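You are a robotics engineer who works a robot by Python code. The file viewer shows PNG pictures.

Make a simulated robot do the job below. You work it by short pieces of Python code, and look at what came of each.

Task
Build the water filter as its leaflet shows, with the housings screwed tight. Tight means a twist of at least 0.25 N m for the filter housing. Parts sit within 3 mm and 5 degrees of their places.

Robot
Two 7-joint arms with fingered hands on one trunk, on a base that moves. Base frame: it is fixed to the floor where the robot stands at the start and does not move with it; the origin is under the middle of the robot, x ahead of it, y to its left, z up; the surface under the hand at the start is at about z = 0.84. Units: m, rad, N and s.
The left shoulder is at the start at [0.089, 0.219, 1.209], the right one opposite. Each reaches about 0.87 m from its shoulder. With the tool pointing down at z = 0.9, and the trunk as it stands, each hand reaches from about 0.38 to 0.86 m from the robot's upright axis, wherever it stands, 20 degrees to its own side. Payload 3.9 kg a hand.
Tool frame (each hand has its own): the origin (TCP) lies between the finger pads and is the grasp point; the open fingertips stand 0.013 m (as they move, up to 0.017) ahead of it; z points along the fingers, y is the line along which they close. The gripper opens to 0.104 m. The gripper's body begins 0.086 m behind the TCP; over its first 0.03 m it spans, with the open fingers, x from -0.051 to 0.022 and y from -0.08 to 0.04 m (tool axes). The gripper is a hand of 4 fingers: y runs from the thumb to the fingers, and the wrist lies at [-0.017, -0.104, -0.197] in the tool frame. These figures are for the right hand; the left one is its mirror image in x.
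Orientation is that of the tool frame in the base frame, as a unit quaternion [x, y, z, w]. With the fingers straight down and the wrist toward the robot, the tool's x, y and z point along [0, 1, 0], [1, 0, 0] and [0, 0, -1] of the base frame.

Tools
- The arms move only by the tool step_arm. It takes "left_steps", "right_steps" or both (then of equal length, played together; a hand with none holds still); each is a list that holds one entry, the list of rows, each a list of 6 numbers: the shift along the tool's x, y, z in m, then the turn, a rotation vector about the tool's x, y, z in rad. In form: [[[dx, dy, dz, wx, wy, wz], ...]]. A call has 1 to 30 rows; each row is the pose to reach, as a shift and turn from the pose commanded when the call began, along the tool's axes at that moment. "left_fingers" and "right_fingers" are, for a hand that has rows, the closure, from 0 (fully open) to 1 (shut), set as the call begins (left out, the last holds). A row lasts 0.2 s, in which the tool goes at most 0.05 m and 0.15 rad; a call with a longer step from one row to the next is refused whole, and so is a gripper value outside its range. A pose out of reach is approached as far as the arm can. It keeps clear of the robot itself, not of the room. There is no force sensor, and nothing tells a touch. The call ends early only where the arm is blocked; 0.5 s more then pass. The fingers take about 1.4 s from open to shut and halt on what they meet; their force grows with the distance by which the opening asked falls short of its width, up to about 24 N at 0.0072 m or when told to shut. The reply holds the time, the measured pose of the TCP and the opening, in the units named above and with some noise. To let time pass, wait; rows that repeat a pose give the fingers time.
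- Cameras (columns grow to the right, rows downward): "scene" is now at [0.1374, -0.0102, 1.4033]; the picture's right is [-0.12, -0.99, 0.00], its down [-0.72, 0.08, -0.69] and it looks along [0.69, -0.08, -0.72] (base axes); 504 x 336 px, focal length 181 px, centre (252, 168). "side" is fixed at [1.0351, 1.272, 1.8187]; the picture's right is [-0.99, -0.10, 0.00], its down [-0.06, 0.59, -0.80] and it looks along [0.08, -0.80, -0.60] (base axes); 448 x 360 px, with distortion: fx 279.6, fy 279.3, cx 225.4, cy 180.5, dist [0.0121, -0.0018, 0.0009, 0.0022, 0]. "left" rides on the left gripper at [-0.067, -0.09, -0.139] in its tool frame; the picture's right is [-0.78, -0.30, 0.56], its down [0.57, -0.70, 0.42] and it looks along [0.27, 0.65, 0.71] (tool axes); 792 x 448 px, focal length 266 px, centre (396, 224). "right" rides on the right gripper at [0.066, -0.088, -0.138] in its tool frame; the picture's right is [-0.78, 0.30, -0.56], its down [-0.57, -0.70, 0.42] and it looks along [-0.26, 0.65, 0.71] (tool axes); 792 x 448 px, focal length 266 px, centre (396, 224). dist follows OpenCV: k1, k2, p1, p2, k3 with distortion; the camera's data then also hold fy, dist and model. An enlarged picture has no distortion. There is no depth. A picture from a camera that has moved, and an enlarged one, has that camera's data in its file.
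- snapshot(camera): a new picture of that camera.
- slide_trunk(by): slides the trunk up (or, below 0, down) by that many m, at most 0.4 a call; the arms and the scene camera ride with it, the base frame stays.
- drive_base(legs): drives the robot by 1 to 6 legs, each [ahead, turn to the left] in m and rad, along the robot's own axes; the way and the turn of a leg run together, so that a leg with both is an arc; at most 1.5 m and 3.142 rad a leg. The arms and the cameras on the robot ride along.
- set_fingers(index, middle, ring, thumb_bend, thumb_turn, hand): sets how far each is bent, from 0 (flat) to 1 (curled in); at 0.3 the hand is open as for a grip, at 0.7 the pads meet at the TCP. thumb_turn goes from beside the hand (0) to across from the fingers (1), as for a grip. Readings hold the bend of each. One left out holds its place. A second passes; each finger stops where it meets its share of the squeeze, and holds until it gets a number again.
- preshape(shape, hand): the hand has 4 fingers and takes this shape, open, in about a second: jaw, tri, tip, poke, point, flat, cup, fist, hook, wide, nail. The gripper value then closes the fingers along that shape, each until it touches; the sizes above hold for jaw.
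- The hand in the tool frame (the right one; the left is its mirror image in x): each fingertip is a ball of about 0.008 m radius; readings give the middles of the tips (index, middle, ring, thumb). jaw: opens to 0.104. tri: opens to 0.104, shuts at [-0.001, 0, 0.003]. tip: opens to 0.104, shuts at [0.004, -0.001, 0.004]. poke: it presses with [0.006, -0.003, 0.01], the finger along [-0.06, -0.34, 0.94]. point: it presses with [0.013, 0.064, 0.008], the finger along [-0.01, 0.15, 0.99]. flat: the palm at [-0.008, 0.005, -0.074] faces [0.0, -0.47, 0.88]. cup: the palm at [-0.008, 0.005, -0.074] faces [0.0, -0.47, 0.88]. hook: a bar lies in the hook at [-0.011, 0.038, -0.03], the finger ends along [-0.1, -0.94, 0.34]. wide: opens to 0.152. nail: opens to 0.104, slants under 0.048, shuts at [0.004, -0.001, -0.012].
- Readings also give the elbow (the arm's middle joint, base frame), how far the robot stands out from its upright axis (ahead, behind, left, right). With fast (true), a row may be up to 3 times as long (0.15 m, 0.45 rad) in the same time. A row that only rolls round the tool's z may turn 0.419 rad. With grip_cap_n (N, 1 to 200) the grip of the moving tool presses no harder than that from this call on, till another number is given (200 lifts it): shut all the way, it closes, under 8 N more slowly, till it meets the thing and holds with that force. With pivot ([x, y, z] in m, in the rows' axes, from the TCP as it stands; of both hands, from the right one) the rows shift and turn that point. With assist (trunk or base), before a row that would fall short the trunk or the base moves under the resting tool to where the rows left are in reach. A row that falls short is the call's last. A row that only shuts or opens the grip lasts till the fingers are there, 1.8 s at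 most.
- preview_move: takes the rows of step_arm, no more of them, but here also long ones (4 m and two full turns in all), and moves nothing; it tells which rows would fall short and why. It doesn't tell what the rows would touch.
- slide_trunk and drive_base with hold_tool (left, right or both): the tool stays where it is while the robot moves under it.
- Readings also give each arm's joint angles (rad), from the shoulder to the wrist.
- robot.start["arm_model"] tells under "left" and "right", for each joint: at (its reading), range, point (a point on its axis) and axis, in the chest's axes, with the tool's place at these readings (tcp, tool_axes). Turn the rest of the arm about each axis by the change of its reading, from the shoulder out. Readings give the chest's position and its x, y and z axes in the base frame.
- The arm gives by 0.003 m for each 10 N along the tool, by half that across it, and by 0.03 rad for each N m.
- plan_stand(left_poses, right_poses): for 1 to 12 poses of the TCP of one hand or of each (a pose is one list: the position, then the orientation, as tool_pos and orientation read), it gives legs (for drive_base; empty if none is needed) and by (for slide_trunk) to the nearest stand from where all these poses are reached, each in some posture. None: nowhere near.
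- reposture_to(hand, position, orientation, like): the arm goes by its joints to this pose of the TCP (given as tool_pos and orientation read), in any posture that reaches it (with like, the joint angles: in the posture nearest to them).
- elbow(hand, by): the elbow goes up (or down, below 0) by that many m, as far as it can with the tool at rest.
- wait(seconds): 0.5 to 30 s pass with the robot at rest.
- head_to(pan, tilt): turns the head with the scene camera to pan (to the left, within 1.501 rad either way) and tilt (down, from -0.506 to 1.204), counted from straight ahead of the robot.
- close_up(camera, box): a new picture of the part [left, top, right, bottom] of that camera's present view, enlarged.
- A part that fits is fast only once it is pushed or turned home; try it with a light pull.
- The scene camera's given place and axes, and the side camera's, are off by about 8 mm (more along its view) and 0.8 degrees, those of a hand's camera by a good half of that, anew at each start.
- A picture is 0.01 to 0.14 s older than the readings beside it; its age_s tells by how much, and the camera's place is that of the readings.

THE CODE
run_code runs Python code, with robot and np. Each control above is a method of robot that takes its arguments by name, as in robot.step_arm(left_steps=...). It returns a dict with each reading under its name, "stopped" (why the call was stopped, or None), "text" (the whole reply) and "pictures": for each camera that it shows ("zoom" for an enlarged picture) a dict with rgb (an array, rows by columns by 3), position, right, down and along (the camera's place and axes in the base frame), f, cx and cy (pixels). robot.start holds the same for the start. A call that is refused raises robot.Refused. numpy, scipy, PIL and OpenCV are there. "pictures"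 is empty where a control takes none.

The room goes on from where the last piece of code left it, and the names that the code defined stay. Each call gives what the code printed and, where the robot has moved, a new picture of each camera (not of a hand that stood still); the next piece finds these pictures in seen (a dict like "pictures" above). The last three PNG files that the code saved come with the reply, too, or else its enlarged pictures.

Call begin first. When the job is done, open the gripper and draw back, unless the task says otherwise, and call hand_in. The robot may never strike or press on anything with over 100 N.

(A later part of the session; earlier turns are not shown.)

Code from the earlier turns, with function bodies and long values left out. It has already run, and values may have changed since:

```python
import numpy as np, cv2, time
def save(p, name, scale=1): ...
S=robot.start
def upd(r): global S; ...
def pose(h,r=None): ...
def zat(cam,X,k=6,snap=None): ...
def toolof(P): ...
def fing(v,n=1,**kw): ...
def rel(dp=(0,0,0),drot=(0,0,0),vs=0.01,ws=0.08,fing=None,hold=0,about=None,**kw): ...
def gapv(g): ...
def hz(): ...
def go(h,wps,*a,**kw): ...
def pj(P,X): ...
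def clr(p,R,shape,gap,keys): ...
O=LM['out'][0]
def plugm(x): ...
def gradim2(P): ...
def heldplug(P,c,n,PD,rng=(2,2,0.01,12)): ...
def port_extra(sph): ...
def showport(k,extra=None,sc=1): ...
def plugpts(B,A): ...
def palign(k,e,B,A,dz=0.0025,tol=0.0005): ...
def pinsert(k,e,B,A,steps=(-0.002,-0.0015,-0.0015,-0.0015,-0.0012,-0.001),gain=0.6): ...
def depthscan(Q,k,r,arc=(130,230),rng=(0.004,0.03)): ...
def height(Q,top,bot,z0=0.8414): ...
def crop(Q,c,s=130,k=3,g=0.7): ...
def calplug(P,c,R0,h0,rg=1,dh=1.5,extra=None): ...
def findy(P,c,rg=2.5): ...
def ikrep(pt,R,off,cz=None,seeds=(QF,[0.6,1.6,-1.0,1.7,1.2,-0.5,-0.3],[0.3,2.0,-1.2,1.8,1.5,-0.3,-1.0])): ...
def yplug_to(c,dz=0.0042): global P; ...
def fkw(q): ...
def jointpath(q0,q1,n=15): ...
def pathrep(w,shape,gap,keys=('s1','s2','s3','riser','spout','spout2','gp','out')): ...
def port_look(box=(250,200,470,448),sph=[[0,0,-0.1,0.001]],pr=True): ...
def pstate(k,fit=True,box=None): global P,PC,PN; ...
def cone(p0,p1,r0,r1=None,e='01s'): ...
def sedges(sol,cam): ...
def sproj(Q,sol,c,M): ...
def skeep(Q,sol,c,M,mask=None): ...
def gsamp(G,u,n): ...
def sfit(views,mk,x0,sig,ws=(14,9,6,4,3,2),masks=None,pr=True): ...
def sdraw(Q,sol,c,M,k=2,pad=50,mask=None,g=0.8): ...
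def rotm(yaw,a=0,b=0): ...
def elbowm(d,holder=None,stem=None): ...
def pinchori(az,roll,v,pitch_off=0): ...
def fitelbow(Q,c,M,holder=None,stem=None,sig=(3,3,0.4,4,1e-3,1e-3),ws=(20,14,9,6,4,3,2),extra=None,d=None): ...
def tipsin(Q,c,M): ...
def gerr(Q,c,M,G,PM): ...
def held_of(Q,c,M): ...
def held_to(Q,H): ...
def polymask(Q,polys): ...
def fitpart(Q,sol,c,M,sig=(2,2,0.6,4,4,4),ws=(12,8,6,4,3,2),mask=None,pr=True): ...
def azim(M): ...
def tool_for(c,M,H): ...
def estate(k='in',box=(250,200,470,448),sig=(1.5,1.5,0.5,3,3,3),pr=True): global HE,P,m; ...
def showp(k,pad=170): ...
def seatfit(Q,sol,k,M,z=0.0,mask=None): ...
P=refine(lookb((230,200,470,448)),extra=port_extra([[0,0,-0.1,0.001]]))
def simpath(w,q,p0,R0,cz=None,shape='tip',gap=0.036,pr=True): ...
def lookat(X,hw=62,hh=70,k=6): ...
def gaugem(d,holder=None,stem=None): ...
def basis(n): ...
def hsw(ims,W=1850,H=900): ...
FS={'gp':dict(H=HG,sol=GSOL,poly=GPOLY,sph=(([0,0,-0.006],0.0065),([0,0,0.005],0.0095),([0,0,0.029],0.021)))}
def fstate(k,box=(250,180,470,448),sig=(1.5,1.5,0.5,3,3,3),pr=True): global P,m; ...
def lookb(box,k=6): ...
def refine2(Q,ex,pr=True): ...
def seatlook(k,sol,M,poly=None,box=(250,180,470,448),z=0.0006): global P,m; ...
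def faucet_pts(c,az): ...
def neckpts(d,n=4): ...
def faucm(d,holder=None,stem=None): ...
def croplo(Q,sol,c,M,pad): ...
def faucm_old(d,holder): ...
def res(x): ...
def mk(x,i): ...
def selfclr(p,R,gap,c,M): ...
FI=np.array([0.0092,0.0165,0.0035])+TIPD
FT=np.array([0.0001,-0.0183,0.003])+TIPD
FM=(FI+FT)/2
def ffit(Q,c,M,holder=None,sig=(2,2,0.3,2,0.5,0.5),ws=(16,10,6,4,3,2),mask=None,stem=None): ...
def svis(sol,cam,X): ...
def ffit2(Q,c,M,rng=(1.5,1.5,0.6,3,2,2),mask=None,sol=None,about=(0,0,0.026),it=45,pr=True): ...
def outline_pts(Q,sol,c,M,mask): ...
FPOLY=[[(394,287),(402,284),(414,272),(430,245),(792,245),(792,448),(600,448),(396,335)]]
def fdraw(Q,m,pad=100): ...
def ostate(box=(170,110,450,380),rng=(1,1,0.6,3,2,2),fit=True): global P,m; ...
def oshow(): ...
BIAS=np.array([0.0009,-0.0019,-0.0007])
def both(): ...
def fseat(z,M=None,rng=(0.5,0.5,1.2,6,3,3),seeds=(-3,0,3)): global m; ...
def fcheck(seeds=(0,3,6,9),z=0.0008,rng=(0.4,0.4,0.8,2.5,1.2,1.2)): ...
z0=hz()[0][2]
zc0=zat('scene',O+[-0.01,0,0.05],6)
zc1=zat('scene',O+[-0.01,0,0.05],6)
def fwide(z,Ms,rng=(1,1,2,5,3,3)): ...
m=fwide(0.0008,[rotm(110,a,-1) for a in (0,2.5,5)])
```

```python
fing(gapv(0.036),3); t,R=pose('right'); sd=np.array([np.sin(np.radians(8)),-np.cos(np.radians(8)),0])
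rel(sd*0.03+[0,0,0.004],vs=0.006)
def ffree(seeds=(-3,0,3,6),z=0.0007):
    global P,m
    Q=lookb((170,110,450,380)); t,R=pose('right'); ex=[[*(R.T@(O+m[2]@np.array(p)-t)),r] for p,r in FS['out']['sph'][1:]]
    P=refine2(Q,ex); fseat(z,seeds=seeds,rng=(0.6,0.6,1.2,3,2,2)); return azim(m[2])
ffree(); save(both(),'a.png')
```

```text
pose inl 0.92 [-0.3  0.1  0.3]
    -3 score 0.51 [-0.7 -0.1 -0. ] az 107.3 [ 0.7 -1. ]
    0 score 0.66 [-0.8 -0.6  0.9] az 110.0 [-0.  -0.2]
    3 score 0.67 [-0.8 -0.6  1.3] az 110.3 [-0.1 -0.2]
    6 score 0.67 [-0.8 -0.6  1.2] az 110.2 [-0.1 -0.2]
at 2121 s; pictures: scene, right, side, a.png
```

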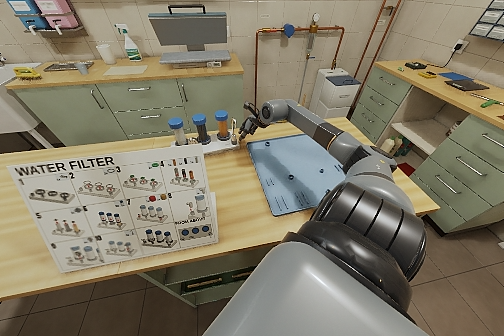

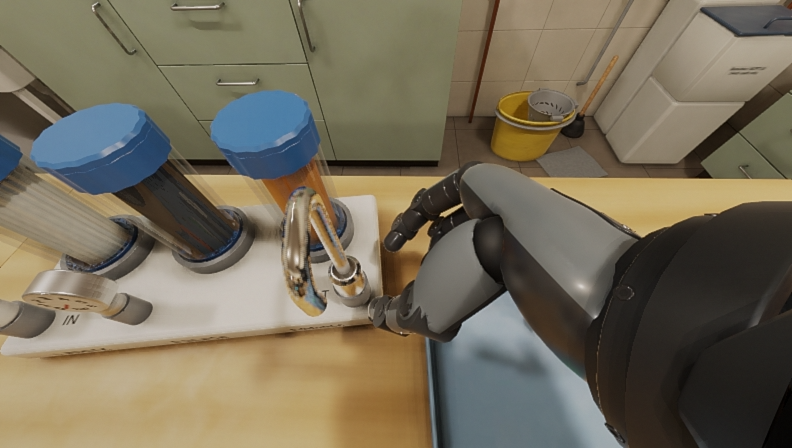

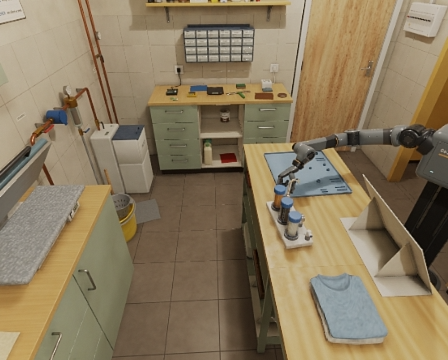

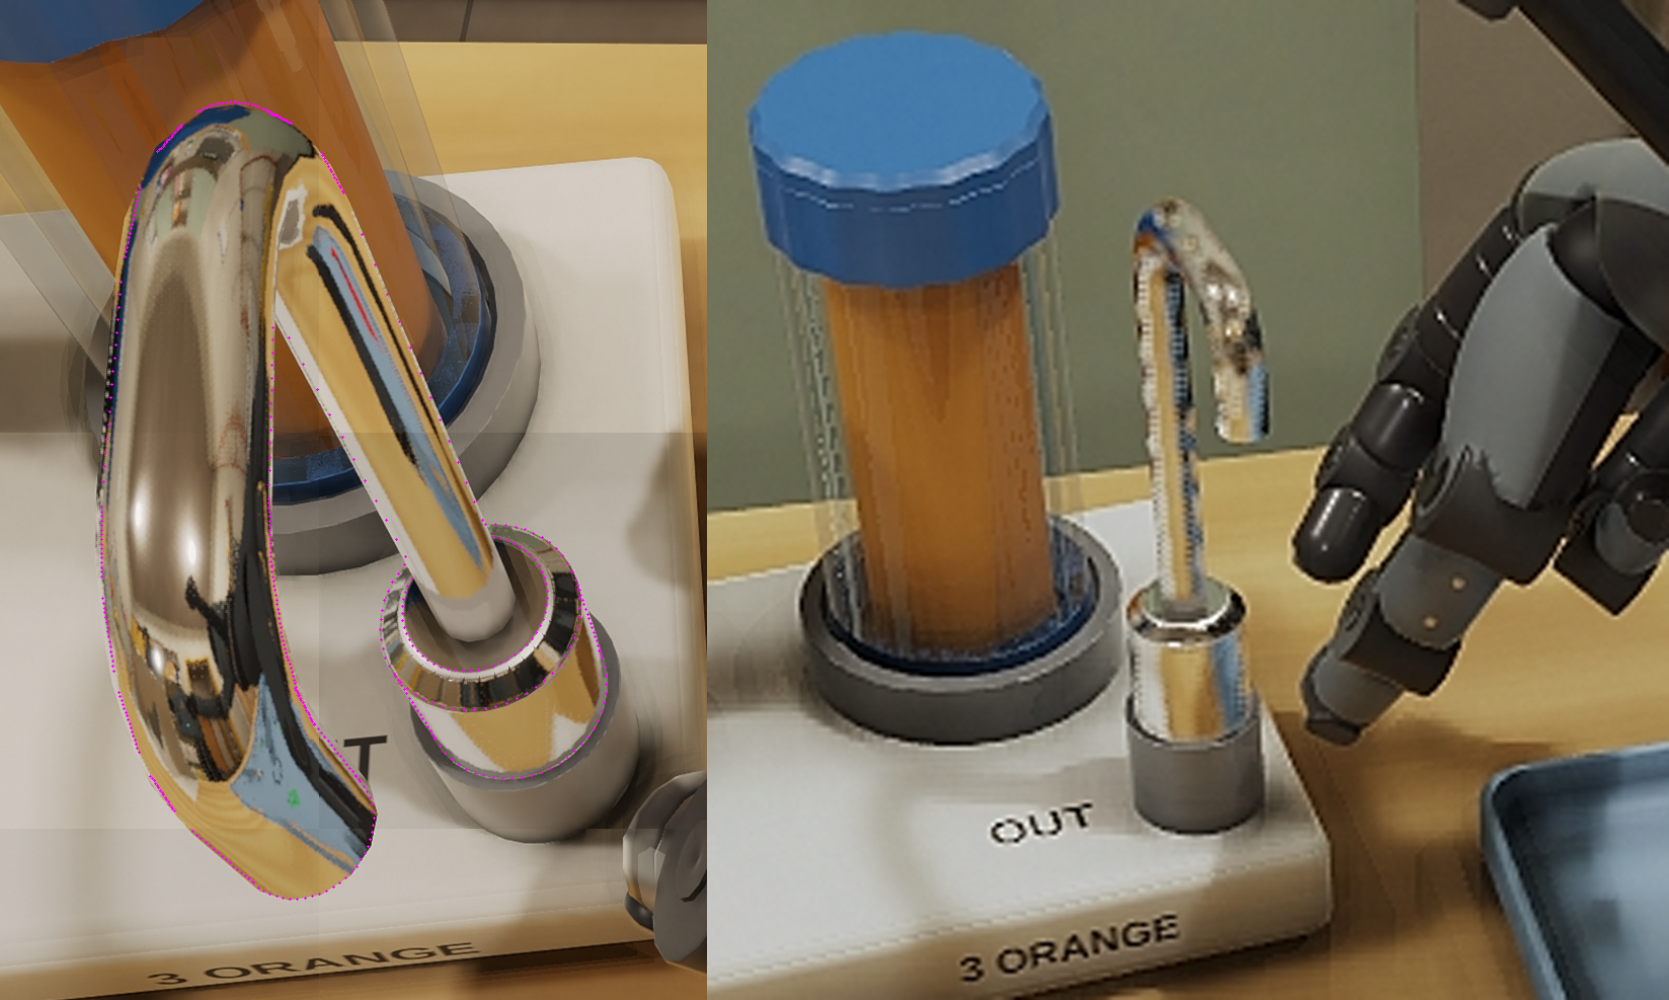

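```python
Rf2,x=pinchori(16,-36,FI-FT); print(x)
cF=m[1].copy(); MF=m[2].copy(); tgt=O+[-0.0005,-0.0004,0.0155]
p=tgt-BIAS-Rf2@FM; print(clr(p,Rf2,'tip',0.036,('s3',)),selfclr(p+BIAS,Rf2,0.036,cF,MF))
go('right',[(p+sd*0.02+[0,0,0.002],Rf2),(p,Rf2)],vs=0.006,ws=0.05)
for i in range(4):
    ffree(seeds=(3,)); e=gerr(P,m[1]*[1,1,0]+[0,0,O[2]],np.eye(3),np.array([0,0,0.0155]),FM); print('err',(e*1000).round(1))
    if np.linalg.norm(e)<0.001 and abs(e@sd)<0.0005: break
    rel(-e*0.8,vs=0.003)
fing(gapv(0.028),2); fing(1.0,3,grip_cap_n=6); print(S['right_finger_gap'])
ffree(seeds=(3,7,10)); print(tipsin(P,*m[1:])); save(both(),'a.png')
```

```text
[ 3.7123 -8.0864]
(np.float64(0.011438348532721769), 's3') (np.float64(12.1), np.float64(0.8931))
right at [0.8385 0.1316 0.904 ] err mm [0.  2.1 0.1] deg [-0.07  0.07  0.06] gap 0.0365 t 2122.9
pose inl 0.93 [-0.3  0.1 -0.6]
    3 score 0.67 [-0.5 -0.4  0.8] az 110.4 [-0.2 -0.1]
err [0.1 2.  0.2]
pose inl 0.91 [-0.1  0.4 -0.1]
    3 score 0.67 [-0.4 -0.6  1.2] az 110.6 [-0.4 -0.1]
err [0.2 0.  0.1]
0.0181
pose inl 0.93 [-0.2  0.5 -0.2]
    3 score 0.43 [-0.  -0.5 -0.2] az 111.6 [-0.3 -0.7]
    7 score 0.69 [-0.3 -0.3  1.1] az 114.4 [-0.8 -0.8]
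    10 score 0.70 [-0.4 -0.7  0.9] az 114.5 [-0.7 -0.6]
[array([ -2.1, -16.7,  13.2]), array([ 1.4, 18. , 14.3])]
at 2128 s; pictures: scene, right, side, a.png
```

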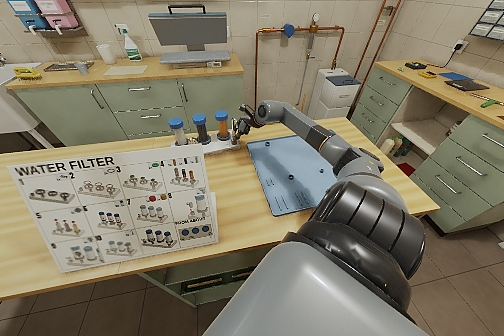

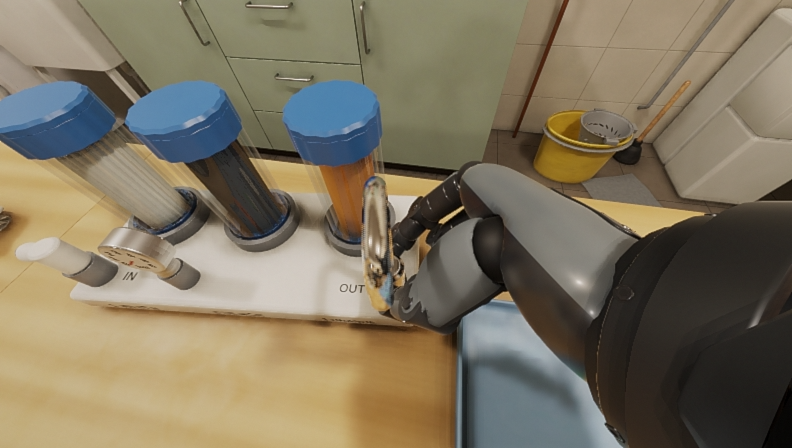

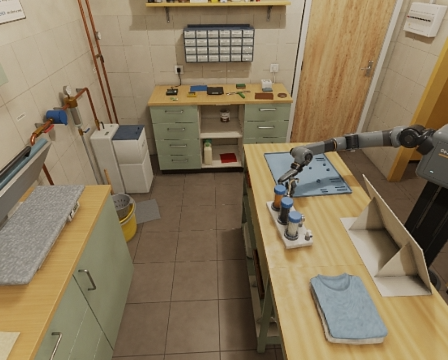

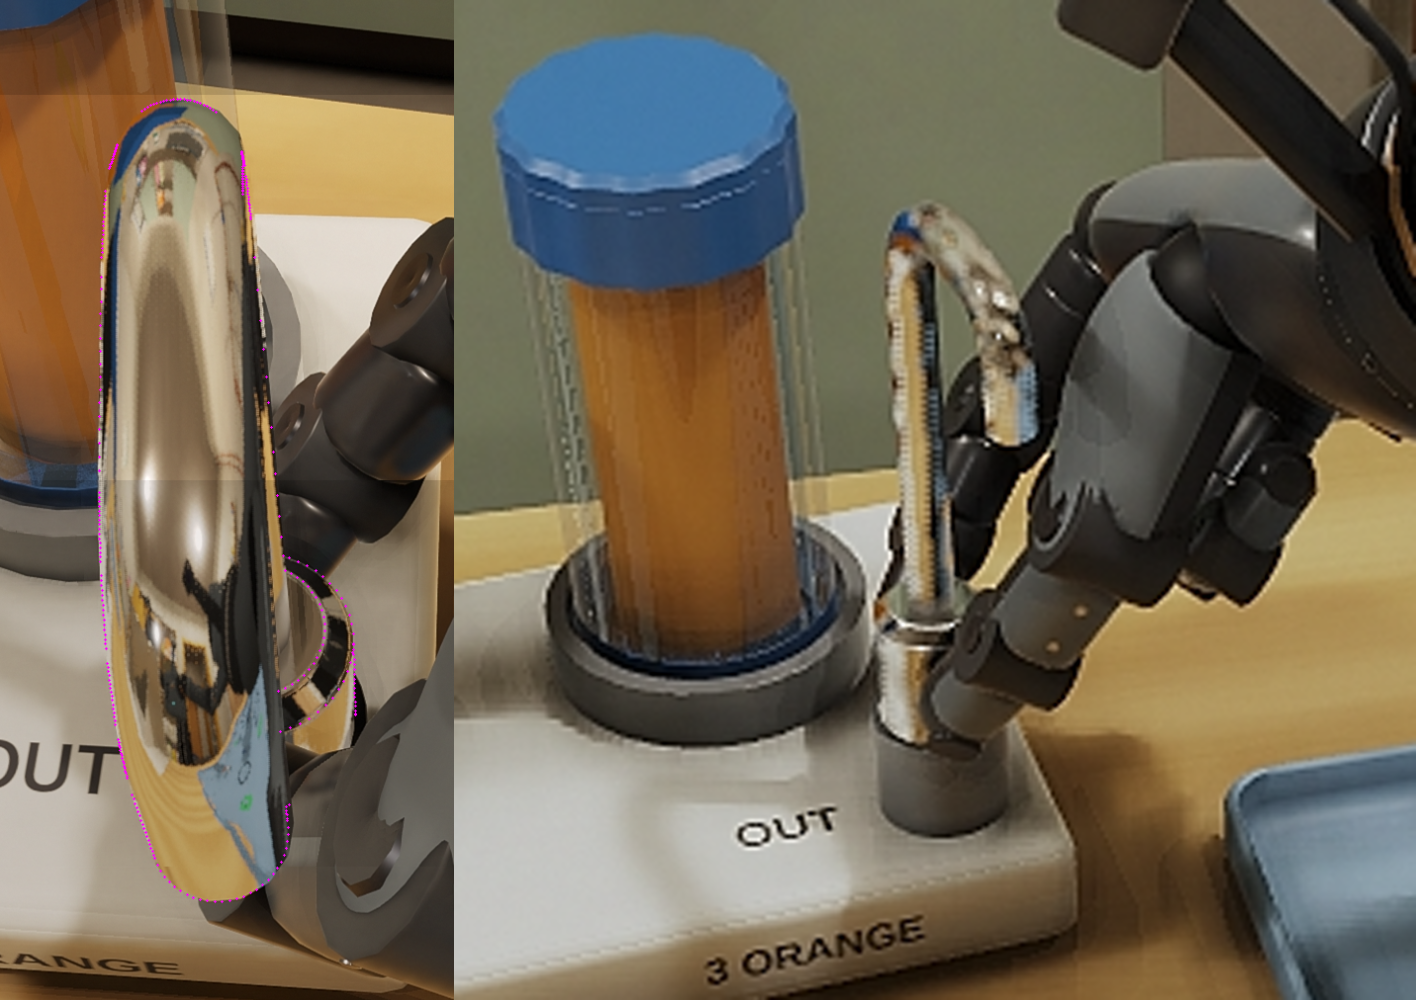

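```python
rel([0.0002,0.0003,0.019],vs=0.004); print(hz()[0]); e,tip=ostate(fit=False)
import io,contextlib
def fheld(yaws=(-3,0,3),leans=(0,),rng=(1,1,1.0,3,2,2)):
    """held faucet: several starts, best score"""
    global m
    c0,M0=held_to(P,FS['out']['H']); mask=polymask(P,FPOLY); G=gradim2(P); best=None
    for a in yaws:
        for l in leans:
            M=cv2.Rodrigues(np.radians([l,0,0.]))[0]@cv2.Rodrigues(np.radians([0,0,a*1.0]))[0]@M0; c=c0+(M0-M)@np.array([0,0,0.014])
            r=ffit2(P,c,M,mask=mask,rng=rng,about=(0,0,0.014),it=30,pr=False)
            X,T,sg=outline_pts(P,*r,mask); Xw=r[1]+X@r[2].T; u=pj(P,Xw); t=pj(P,Xw+T@r[2].T*1e-4)-u; t/=np.linalg.norm(t,axis=1)[:,None]+1e-12; n=np.stack([t[:,1],-t[:,0]],1)
            s=np.array([-2,0,2,7,11,16.]); g=np.tanh(gsamp(G,u[:,None]+(n*np.where(sg==0,1,sg)[:,None])[:,None]*s[None,:,None],n)/1.5); v=(0.5*g[:,1]+0.5*g[:,:3].max(1)-np.where(sg!=0,g[:,3:].mean(1),0)).mean()
            if best is None or v>best[0]: best=(v,r)
    m=best[1]; FS['out']['H']=held_of(P,m[1],m[2]); e=m[1]-O; tip=e-m[2][:,2]*0.0112
    print('   score %.2f'%best[0],'base',(e*1000).round(1),'tip',(tip*1000).round(1),'az %.1f'%azim(m[2]),'tilt',np.degrees(m[2][:2,2]).round(1),'gap',P['gap'],tipsin(P,*m[1:])); return e,tip
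e,tip=fheld(leans=(-2,0,2)); save(both(),'a.png')
```

```text
[0.8401 0.1297 0.9243]
pose inl 0.93 [-0.9 -0.3 -0.7]
   base [ 0.1 -0.6 20.5] tip [ 0.2 -0.5  9.3] az 114.5 tilt [-0.7 -0.5] gap 0.0159 [array([ -1.8, -13.3,  14.2]), array([ 0.3, 15.8, 15.1])]
   score 0.59 base [-0.3 -0.1 20.8] tip [0.1 0.3 9.7] az 117.3 tilt [-2.  -2.1] gap 0.0159 [array([ -2.9, -13.7,  13.4]), array([ 0.6, 15.2, 15.2])]
at 2130 s; pictures: scene, right, side, a.png
```

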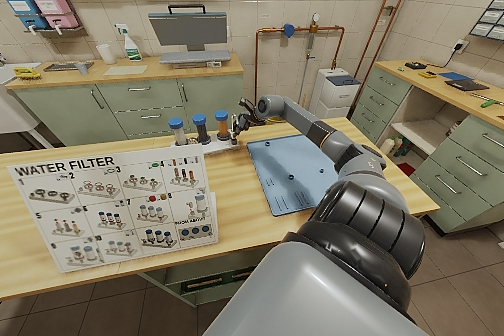

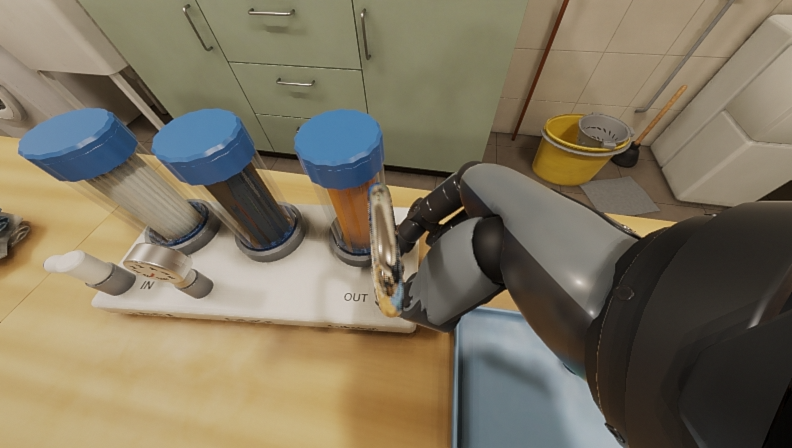

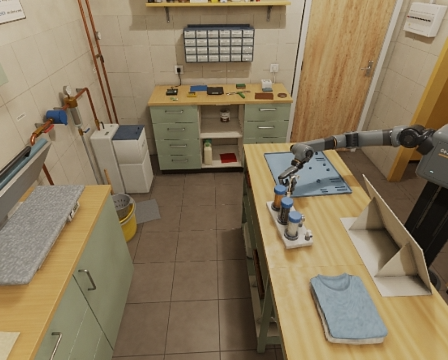

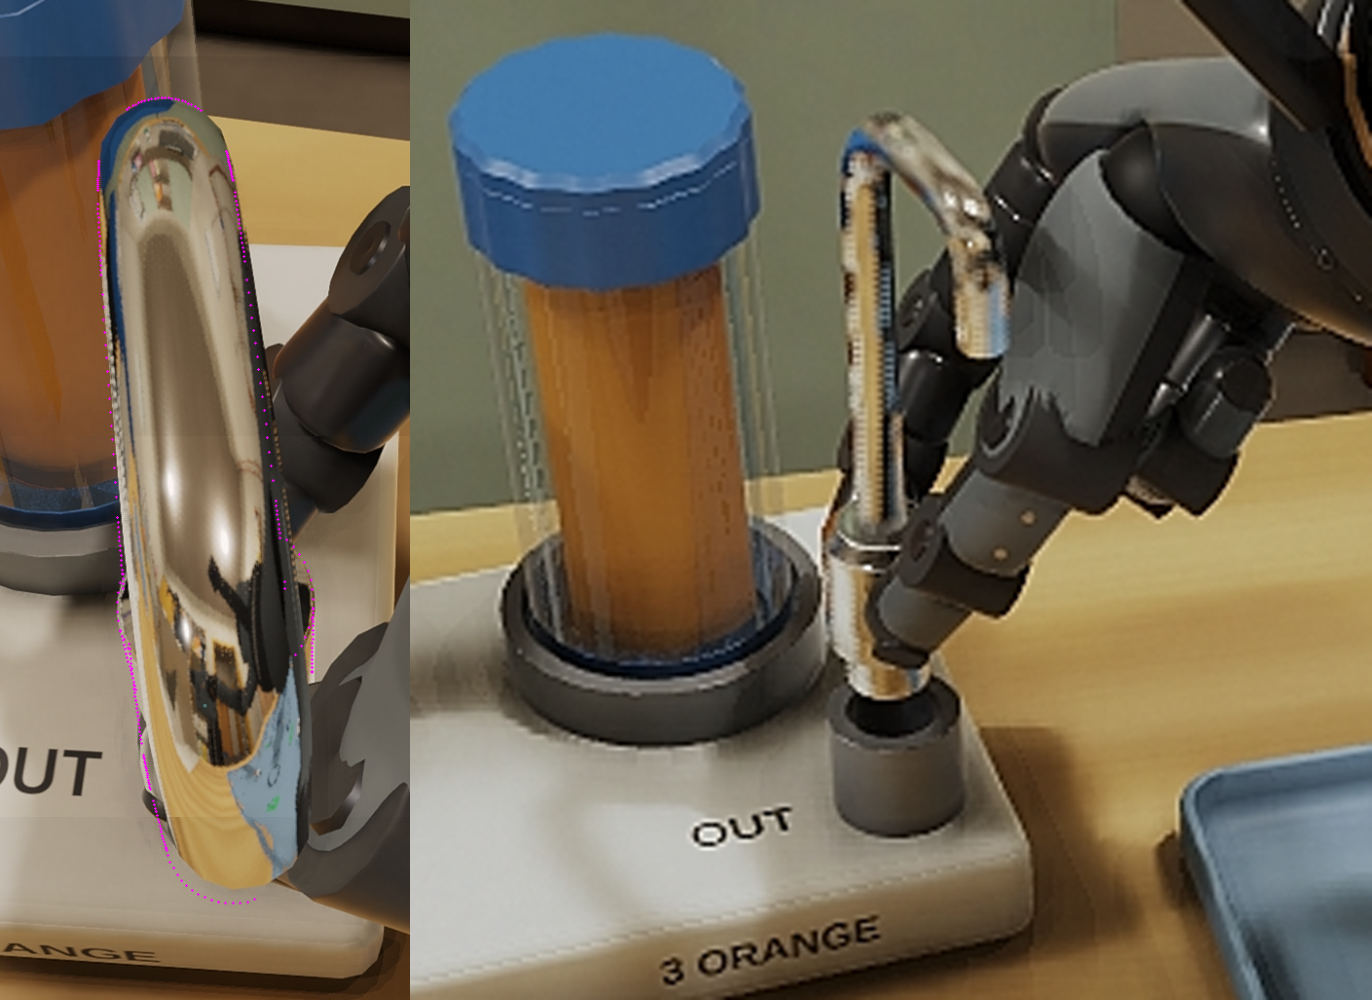

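```python
def fcorrect(az,e,dz,gain=1.0):
    dR=rotm(az)@m[2].T; w=np.degrees(cv2.Rodrigues(dR)[0].ravel())*gain; t,R=pose('right'); tP,_=toolof(P); about=m[1]+(t-tP)
    rel([-e[0]*0.9,-e[1]*0.9,dz-e[2]],w,vs=0.003,ws=0.04,about=about)
fcorrect(106.0,e,0.020); e,tip=ostate(fit=False); e,tip=fheld(leans=(-1.5,0,1.5),rng=(1,1,1.5,3,2,2)); save(both(),'a.png')
```

```text
pose inl 0.93 [-0.6 -0.5  0.1]
   base [-0.2 -0.4 19.6] tip [-0.1 -0.5  8.4] az 106.0 tilt [-0.1  0.2] gap 0.0159 [array([ -2.9, -13.7,  13.4]), array([ 0.6, 15.2, 15.2])]
   score 0.54 base [-0.3 -0.4 20.2] tip [-0.3 -0.4  9. ] az 106.2 tilt [-0.2  0.1] gap 0.0159 [array([ -3. , -13.9,  12.7]), array([ 0.5, 15. , 14.6])]
at 2132 s; pictures: scene, right, side, a.png
```

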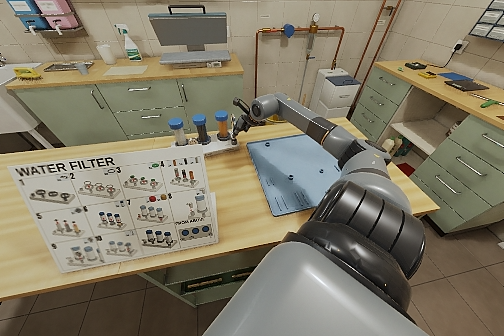

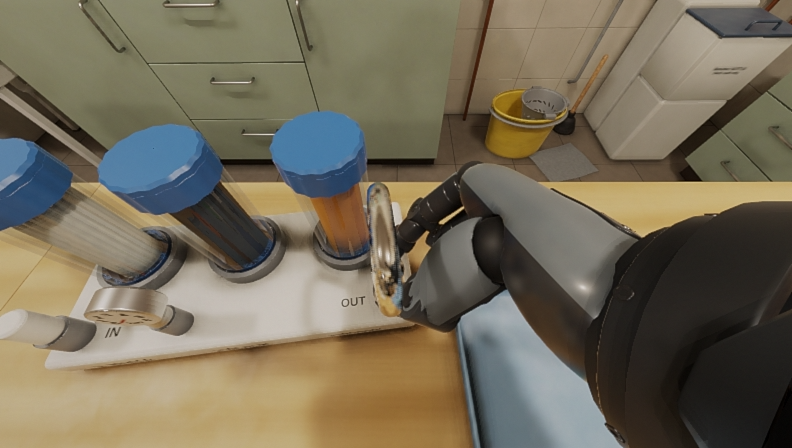

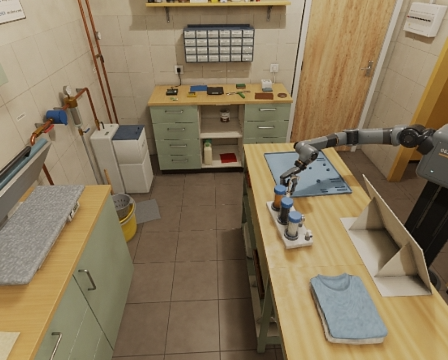

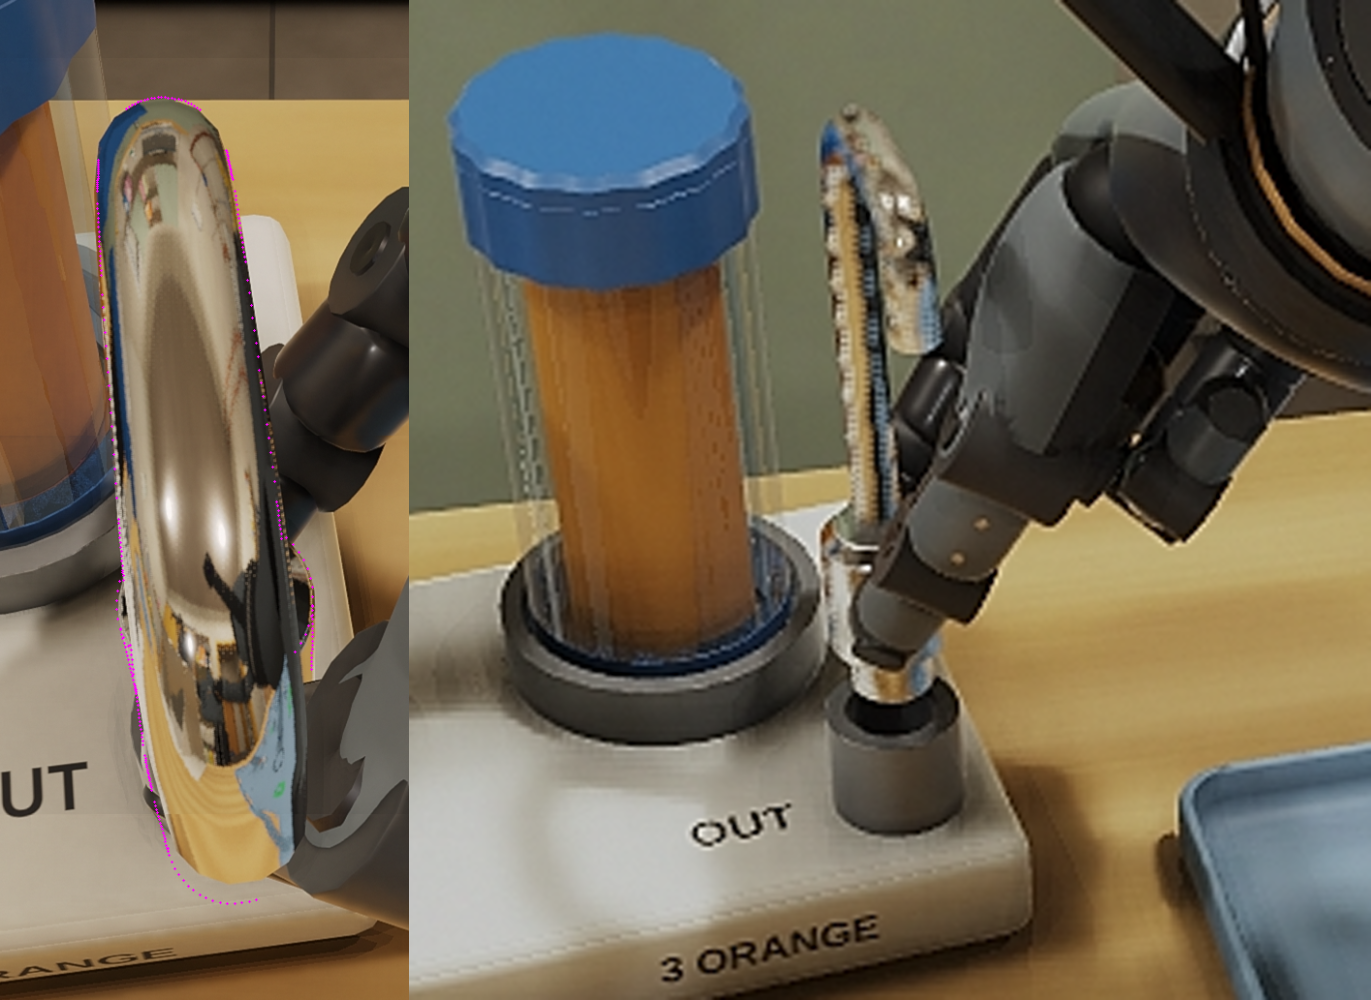

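```python
z0=hz()[0][2]; rel([0.0002,0.0003,-0.0205],vs=0.003); print(hz()[0],hz()[0][2]-z0); a=fcheck((-3,0,3,6),rng=(0.6,0.6,1.0,2.5,2,2)); save(both(),'a.png')
```

```text
[0.8387 0.1293 0.904 ] -0.018320771248815593
t 2135.8 yaw -7.7 base [-0.8  0.3  1.6] az 108.4 tilt [-0.  -0.2] [array([ -3.9, -14.7,  15.2]), array([ 0.9, 13.6, 15.9])] 0.0146
at 2136 s; pictures: scene, right, side, a.png
```

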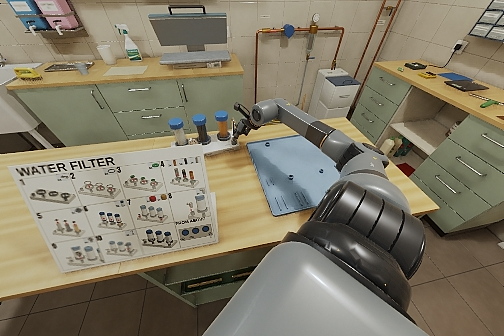

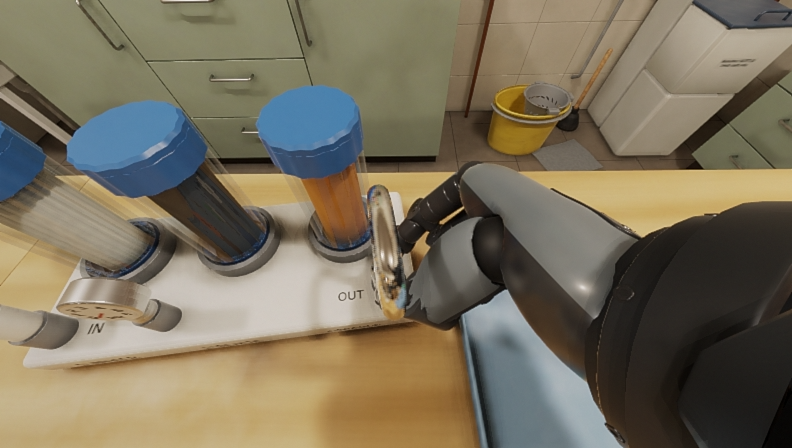

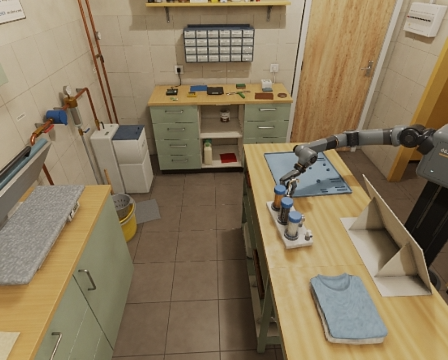

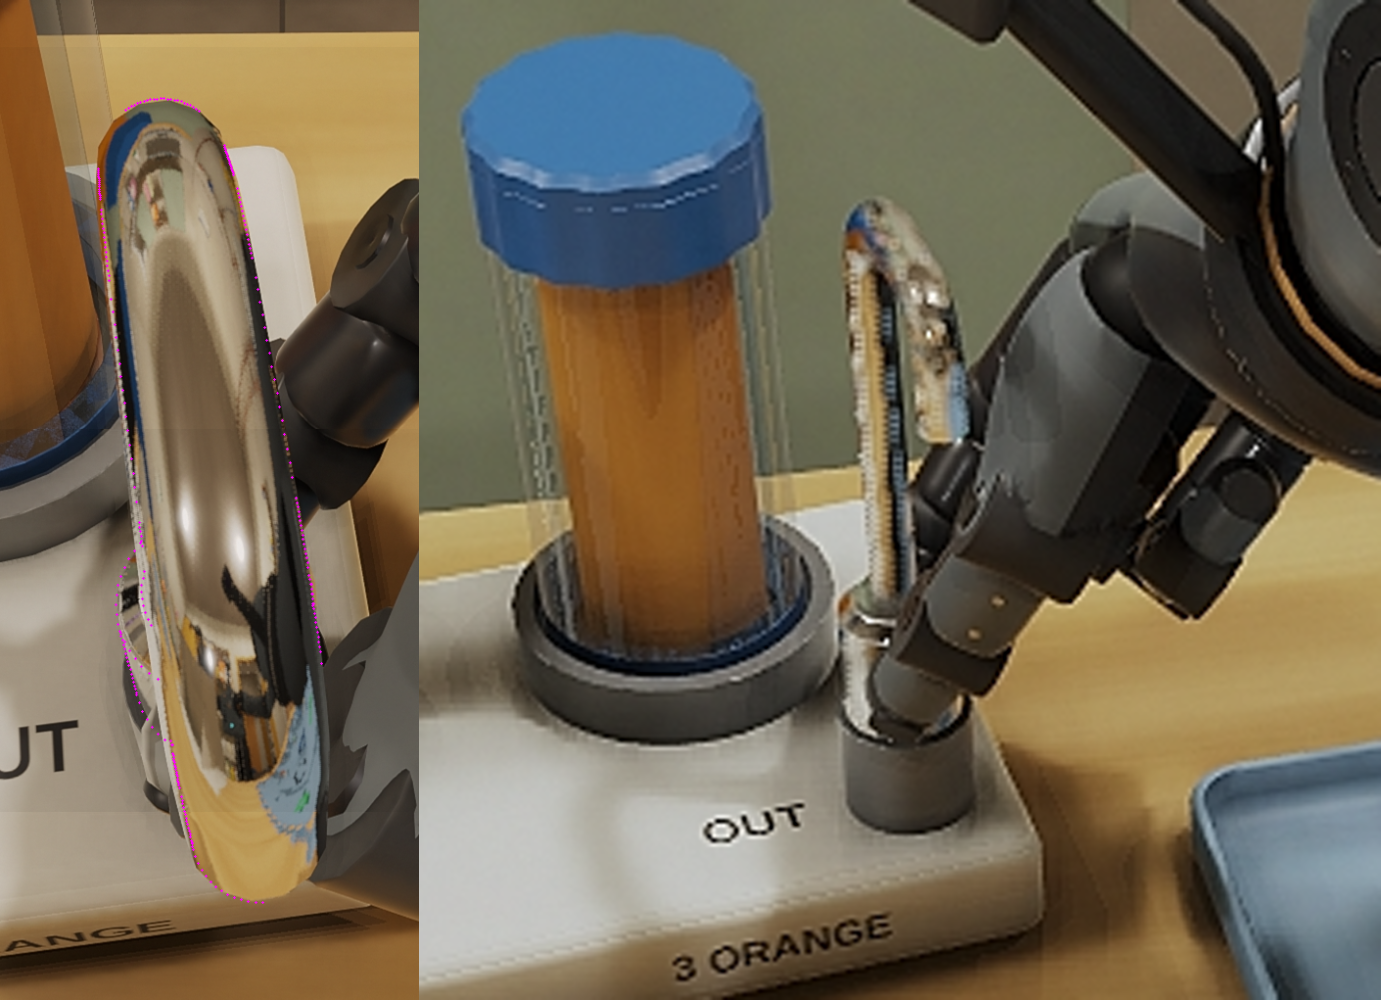

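```python
z0=hz()[0][2]; rel([0,0,-0.002],vs=0.001); print(hz()[0][2]-z0); a=fcheck((0,3),rng=(0.6,0.6,1.0,2.5,2,2))
rel([0,0,0.0035],vs=0.001); fing(gapv(0.036),3); rel(sd*0.03+[0,0,0.003],vs=0.006)
ffree(seeds=(0,3)); save(both(),'a.png')
```

```text
0.00012200588698529913
t 2138.0 yaw -7.7 base [-0.7  0.4  1.6] az 108.2 tilt [-0.1 -0.3] [array([ -3. , -13.2,  13.8]), array([ 1.8, 13.5, 14.7])] 0.0146
pose inl 0.93 [-0.2 -0.1  0.3]
    0 score 0.67 [-0.8 -0.6  1.9] az 108.1 [ 0.1 -0. ]
    3 score 0.67 [-0.5 -0.4  1.8] az 107.8 [ 0.  -0.2]
at 2143 s; pictures: scene, right, side, a.png
```

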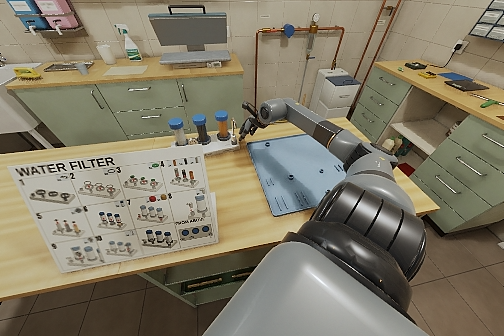

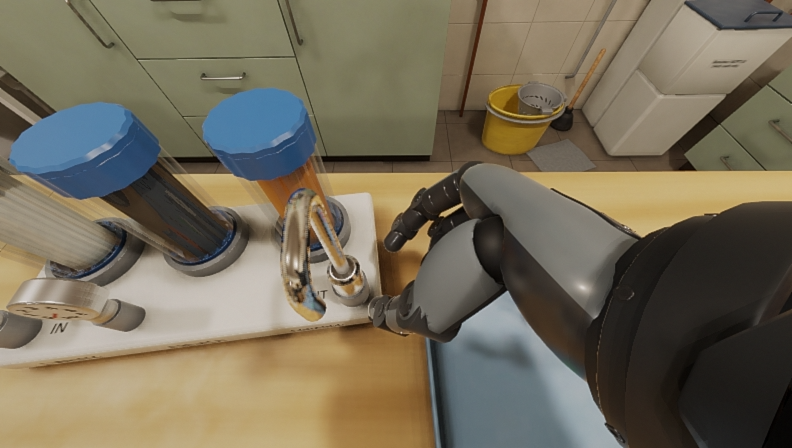

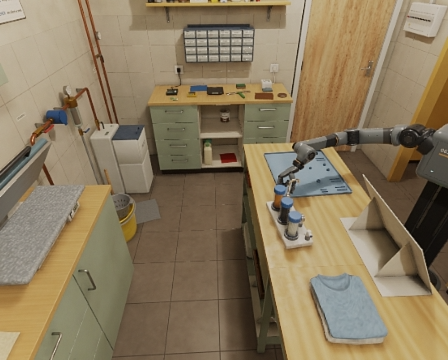

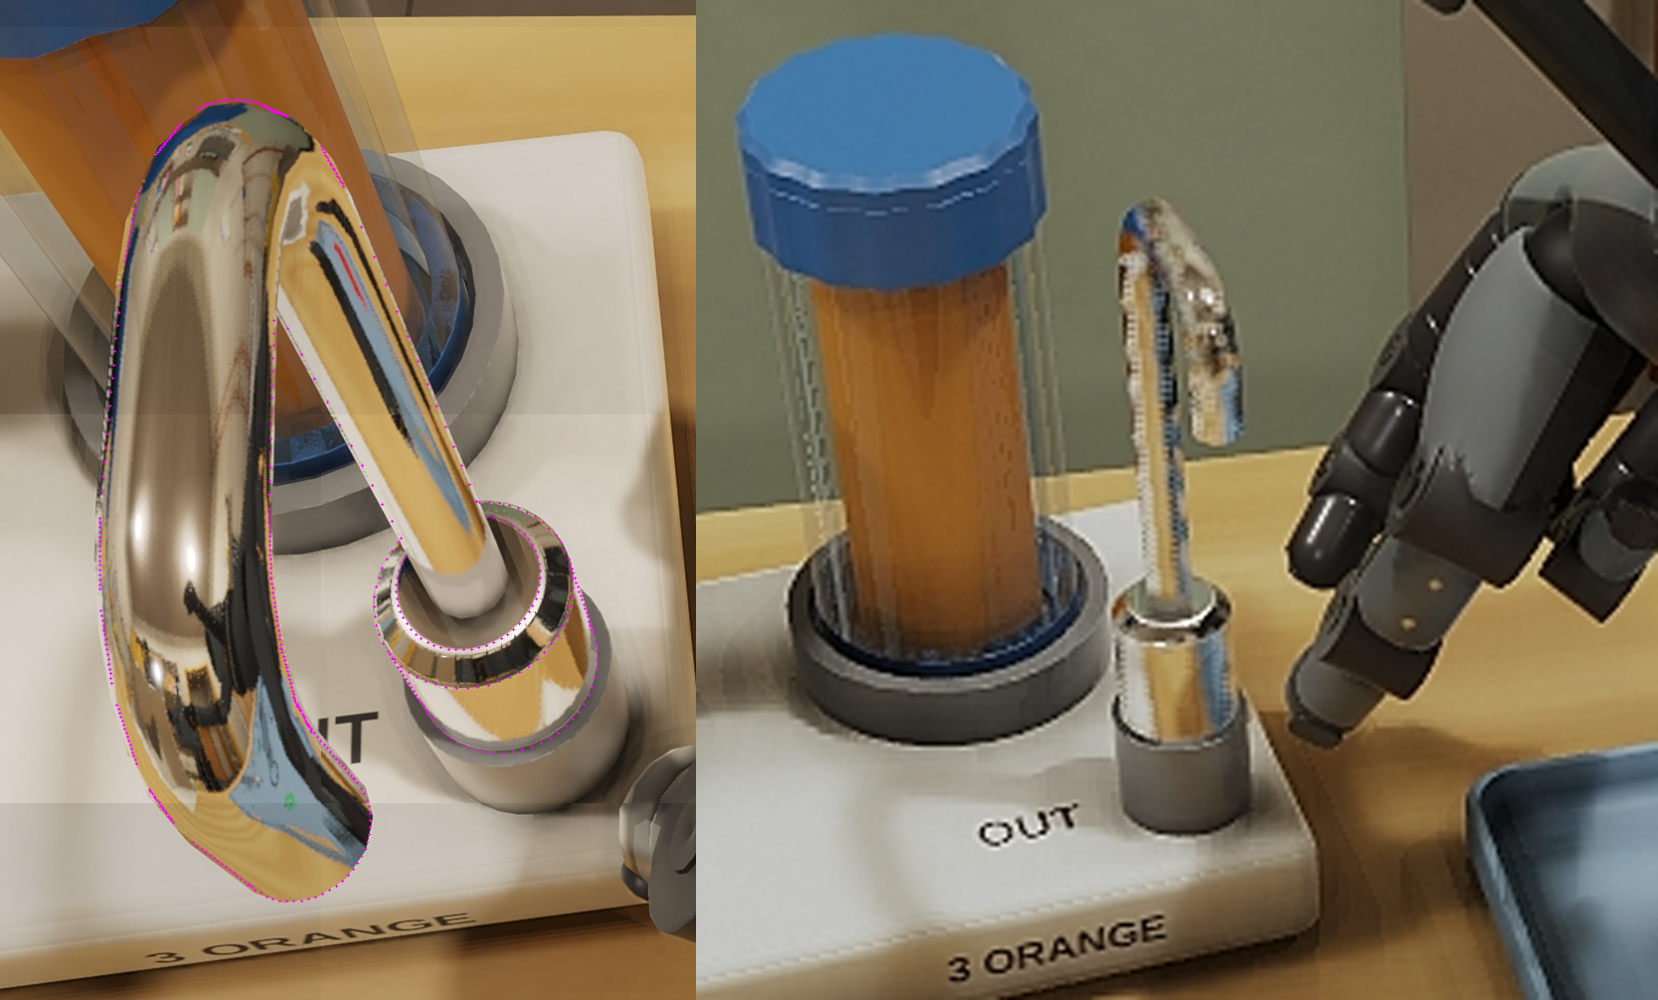

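```python
e=gerr(P,O,np.eye(3),np.array([0,0,0.0155]),FM); rel(-e,vs=0.005)
for i in range(4):
    ffree(seeds=(1.5,)); e=gerr(P,O,np.eye(3),np.array([0,0,0.0155]),FM); print('err',(e*1000).round(1))
    if np.linalg.norm(e)<0.001 and abs(e@sd)<0.0006: break
    rel(-e*0.8,vs=0.003)
zc0=zat('scene',O+[-0.01,0,0.05],6)
fing(gapv(0.028),2); fing(1.0,4,grip_cap_n=2.5); a=fcheck((0,3,6)); z0=hz()[0][2]; zc1=zat('scene',O+[-0.01,0,0.05],6)
rel([0,0,0.003],vs=0.001); print(hz()[0][2]-z0); a=fcheck((0,3,6),z=0.002,rng=(0.6,0.6,2.2,2.5,3,3)); zc2=zat('scene',O+[-0.01,0,0.05],6)
save(hsw([cv2.resize(z['rgb'][20:280,170:330],None,fx=4,fy=4,interpolation=cv2.INTER_CUBIC) for z in (zc0,zc1,zc2)],H=1040),'a.png')
```

```text
pose inl 0.90 [-0.2 -0.2  0.4]
    1.5 score 0.55 [-0.4  0.3  2. ] az 107.8 [-0.4 -0.4]
err [-0.8  0.1  0.2]
t 2149.1 yaw -7.7 base [-0.4  0.3  1.8] az 107.8 tilt [-0.4 -0.5] [array([ -5.2, -16.8,  12.2]), array([ 4.6, 18.1, 14.6])] 0.0208
0.0019481143271762313
t 2151.5 yaw -7.8 base [-0.1  0.6  2.4] az 108.2 tilt [-0.7 -0.5] [array([ -5.7, -16.6,  13.4]), array([ 3.8, 17.6, 15.7])] 0.0195
at 2151 s; pictures: scene, right, side, a.png
```

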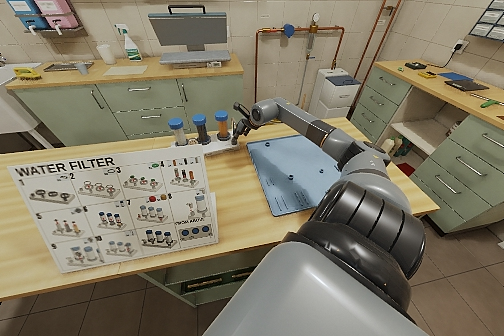

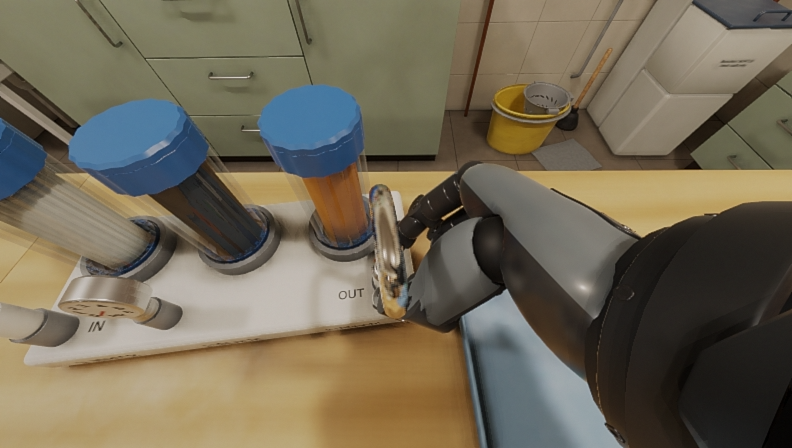

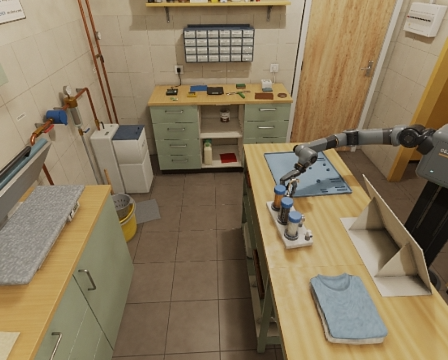

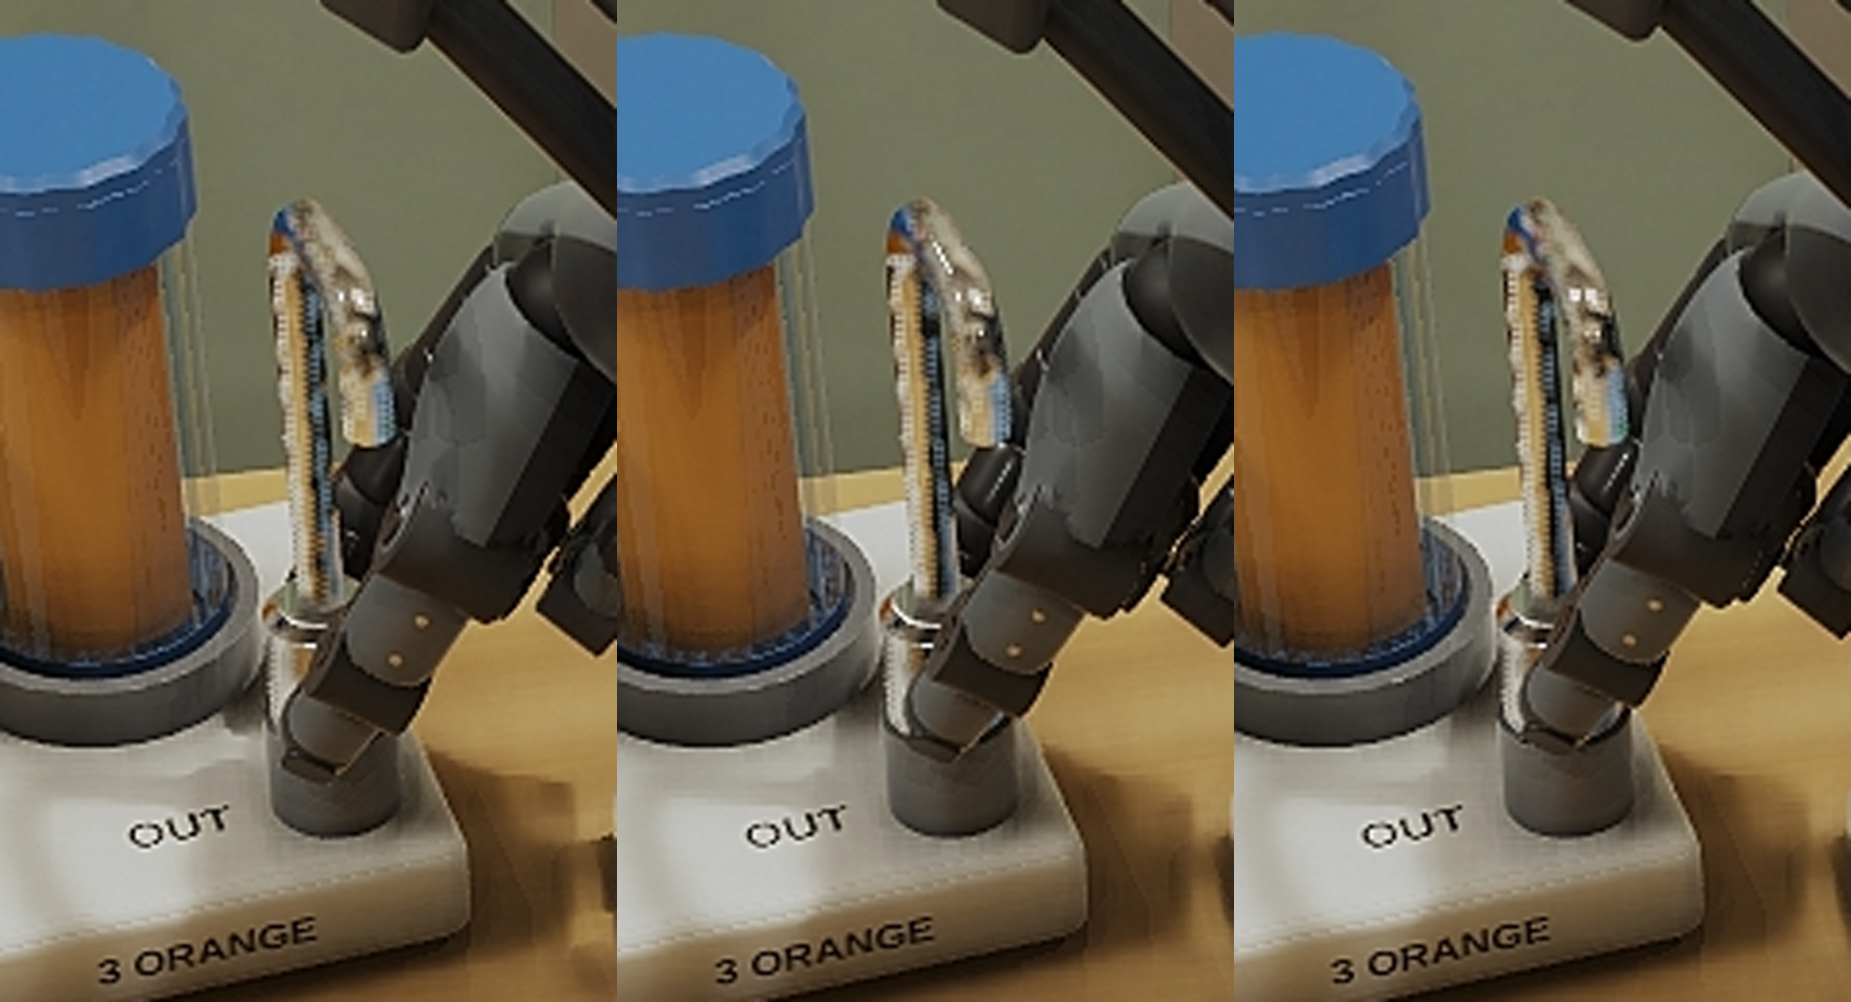

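```python
z1=hz()[0][2]; rel([0,0,0.002],vs=0.001); upd(robot.wait(seconds=0.5)); print(hz()[0][2]-z0); zc3=zat('scene',O+[-0.01,0,0.05],6)
fing(gapv(0.038),3); rel(sd*0.035+[0,0,0.002],vs=0.006); zc4=zat('scene',O+[-0.01,0,0.05],6)
ffree(seeds=(0,3))
save(hsw([cv2.resize(z['rgb'][20:280,170:330],None,fx=4,fy=4,interpolation=cv2.INTER_CUBIC) for z in (zc0,zc3,zc4)],H=1040),'a.png')
```

```text
0.003088823850747935
pose inl 0.94 [-0.1 -0.4 -0.3]
    0 score 0.67 [-0.8 -0.5  2.2] az 107.9 [ 0.1 -0.2]
    3 score 0.68 [-0.7 -0.7  2. ] az 108.3 [0.  0.1]
at 2158 s; pictures: scene, right, side, a.png
```

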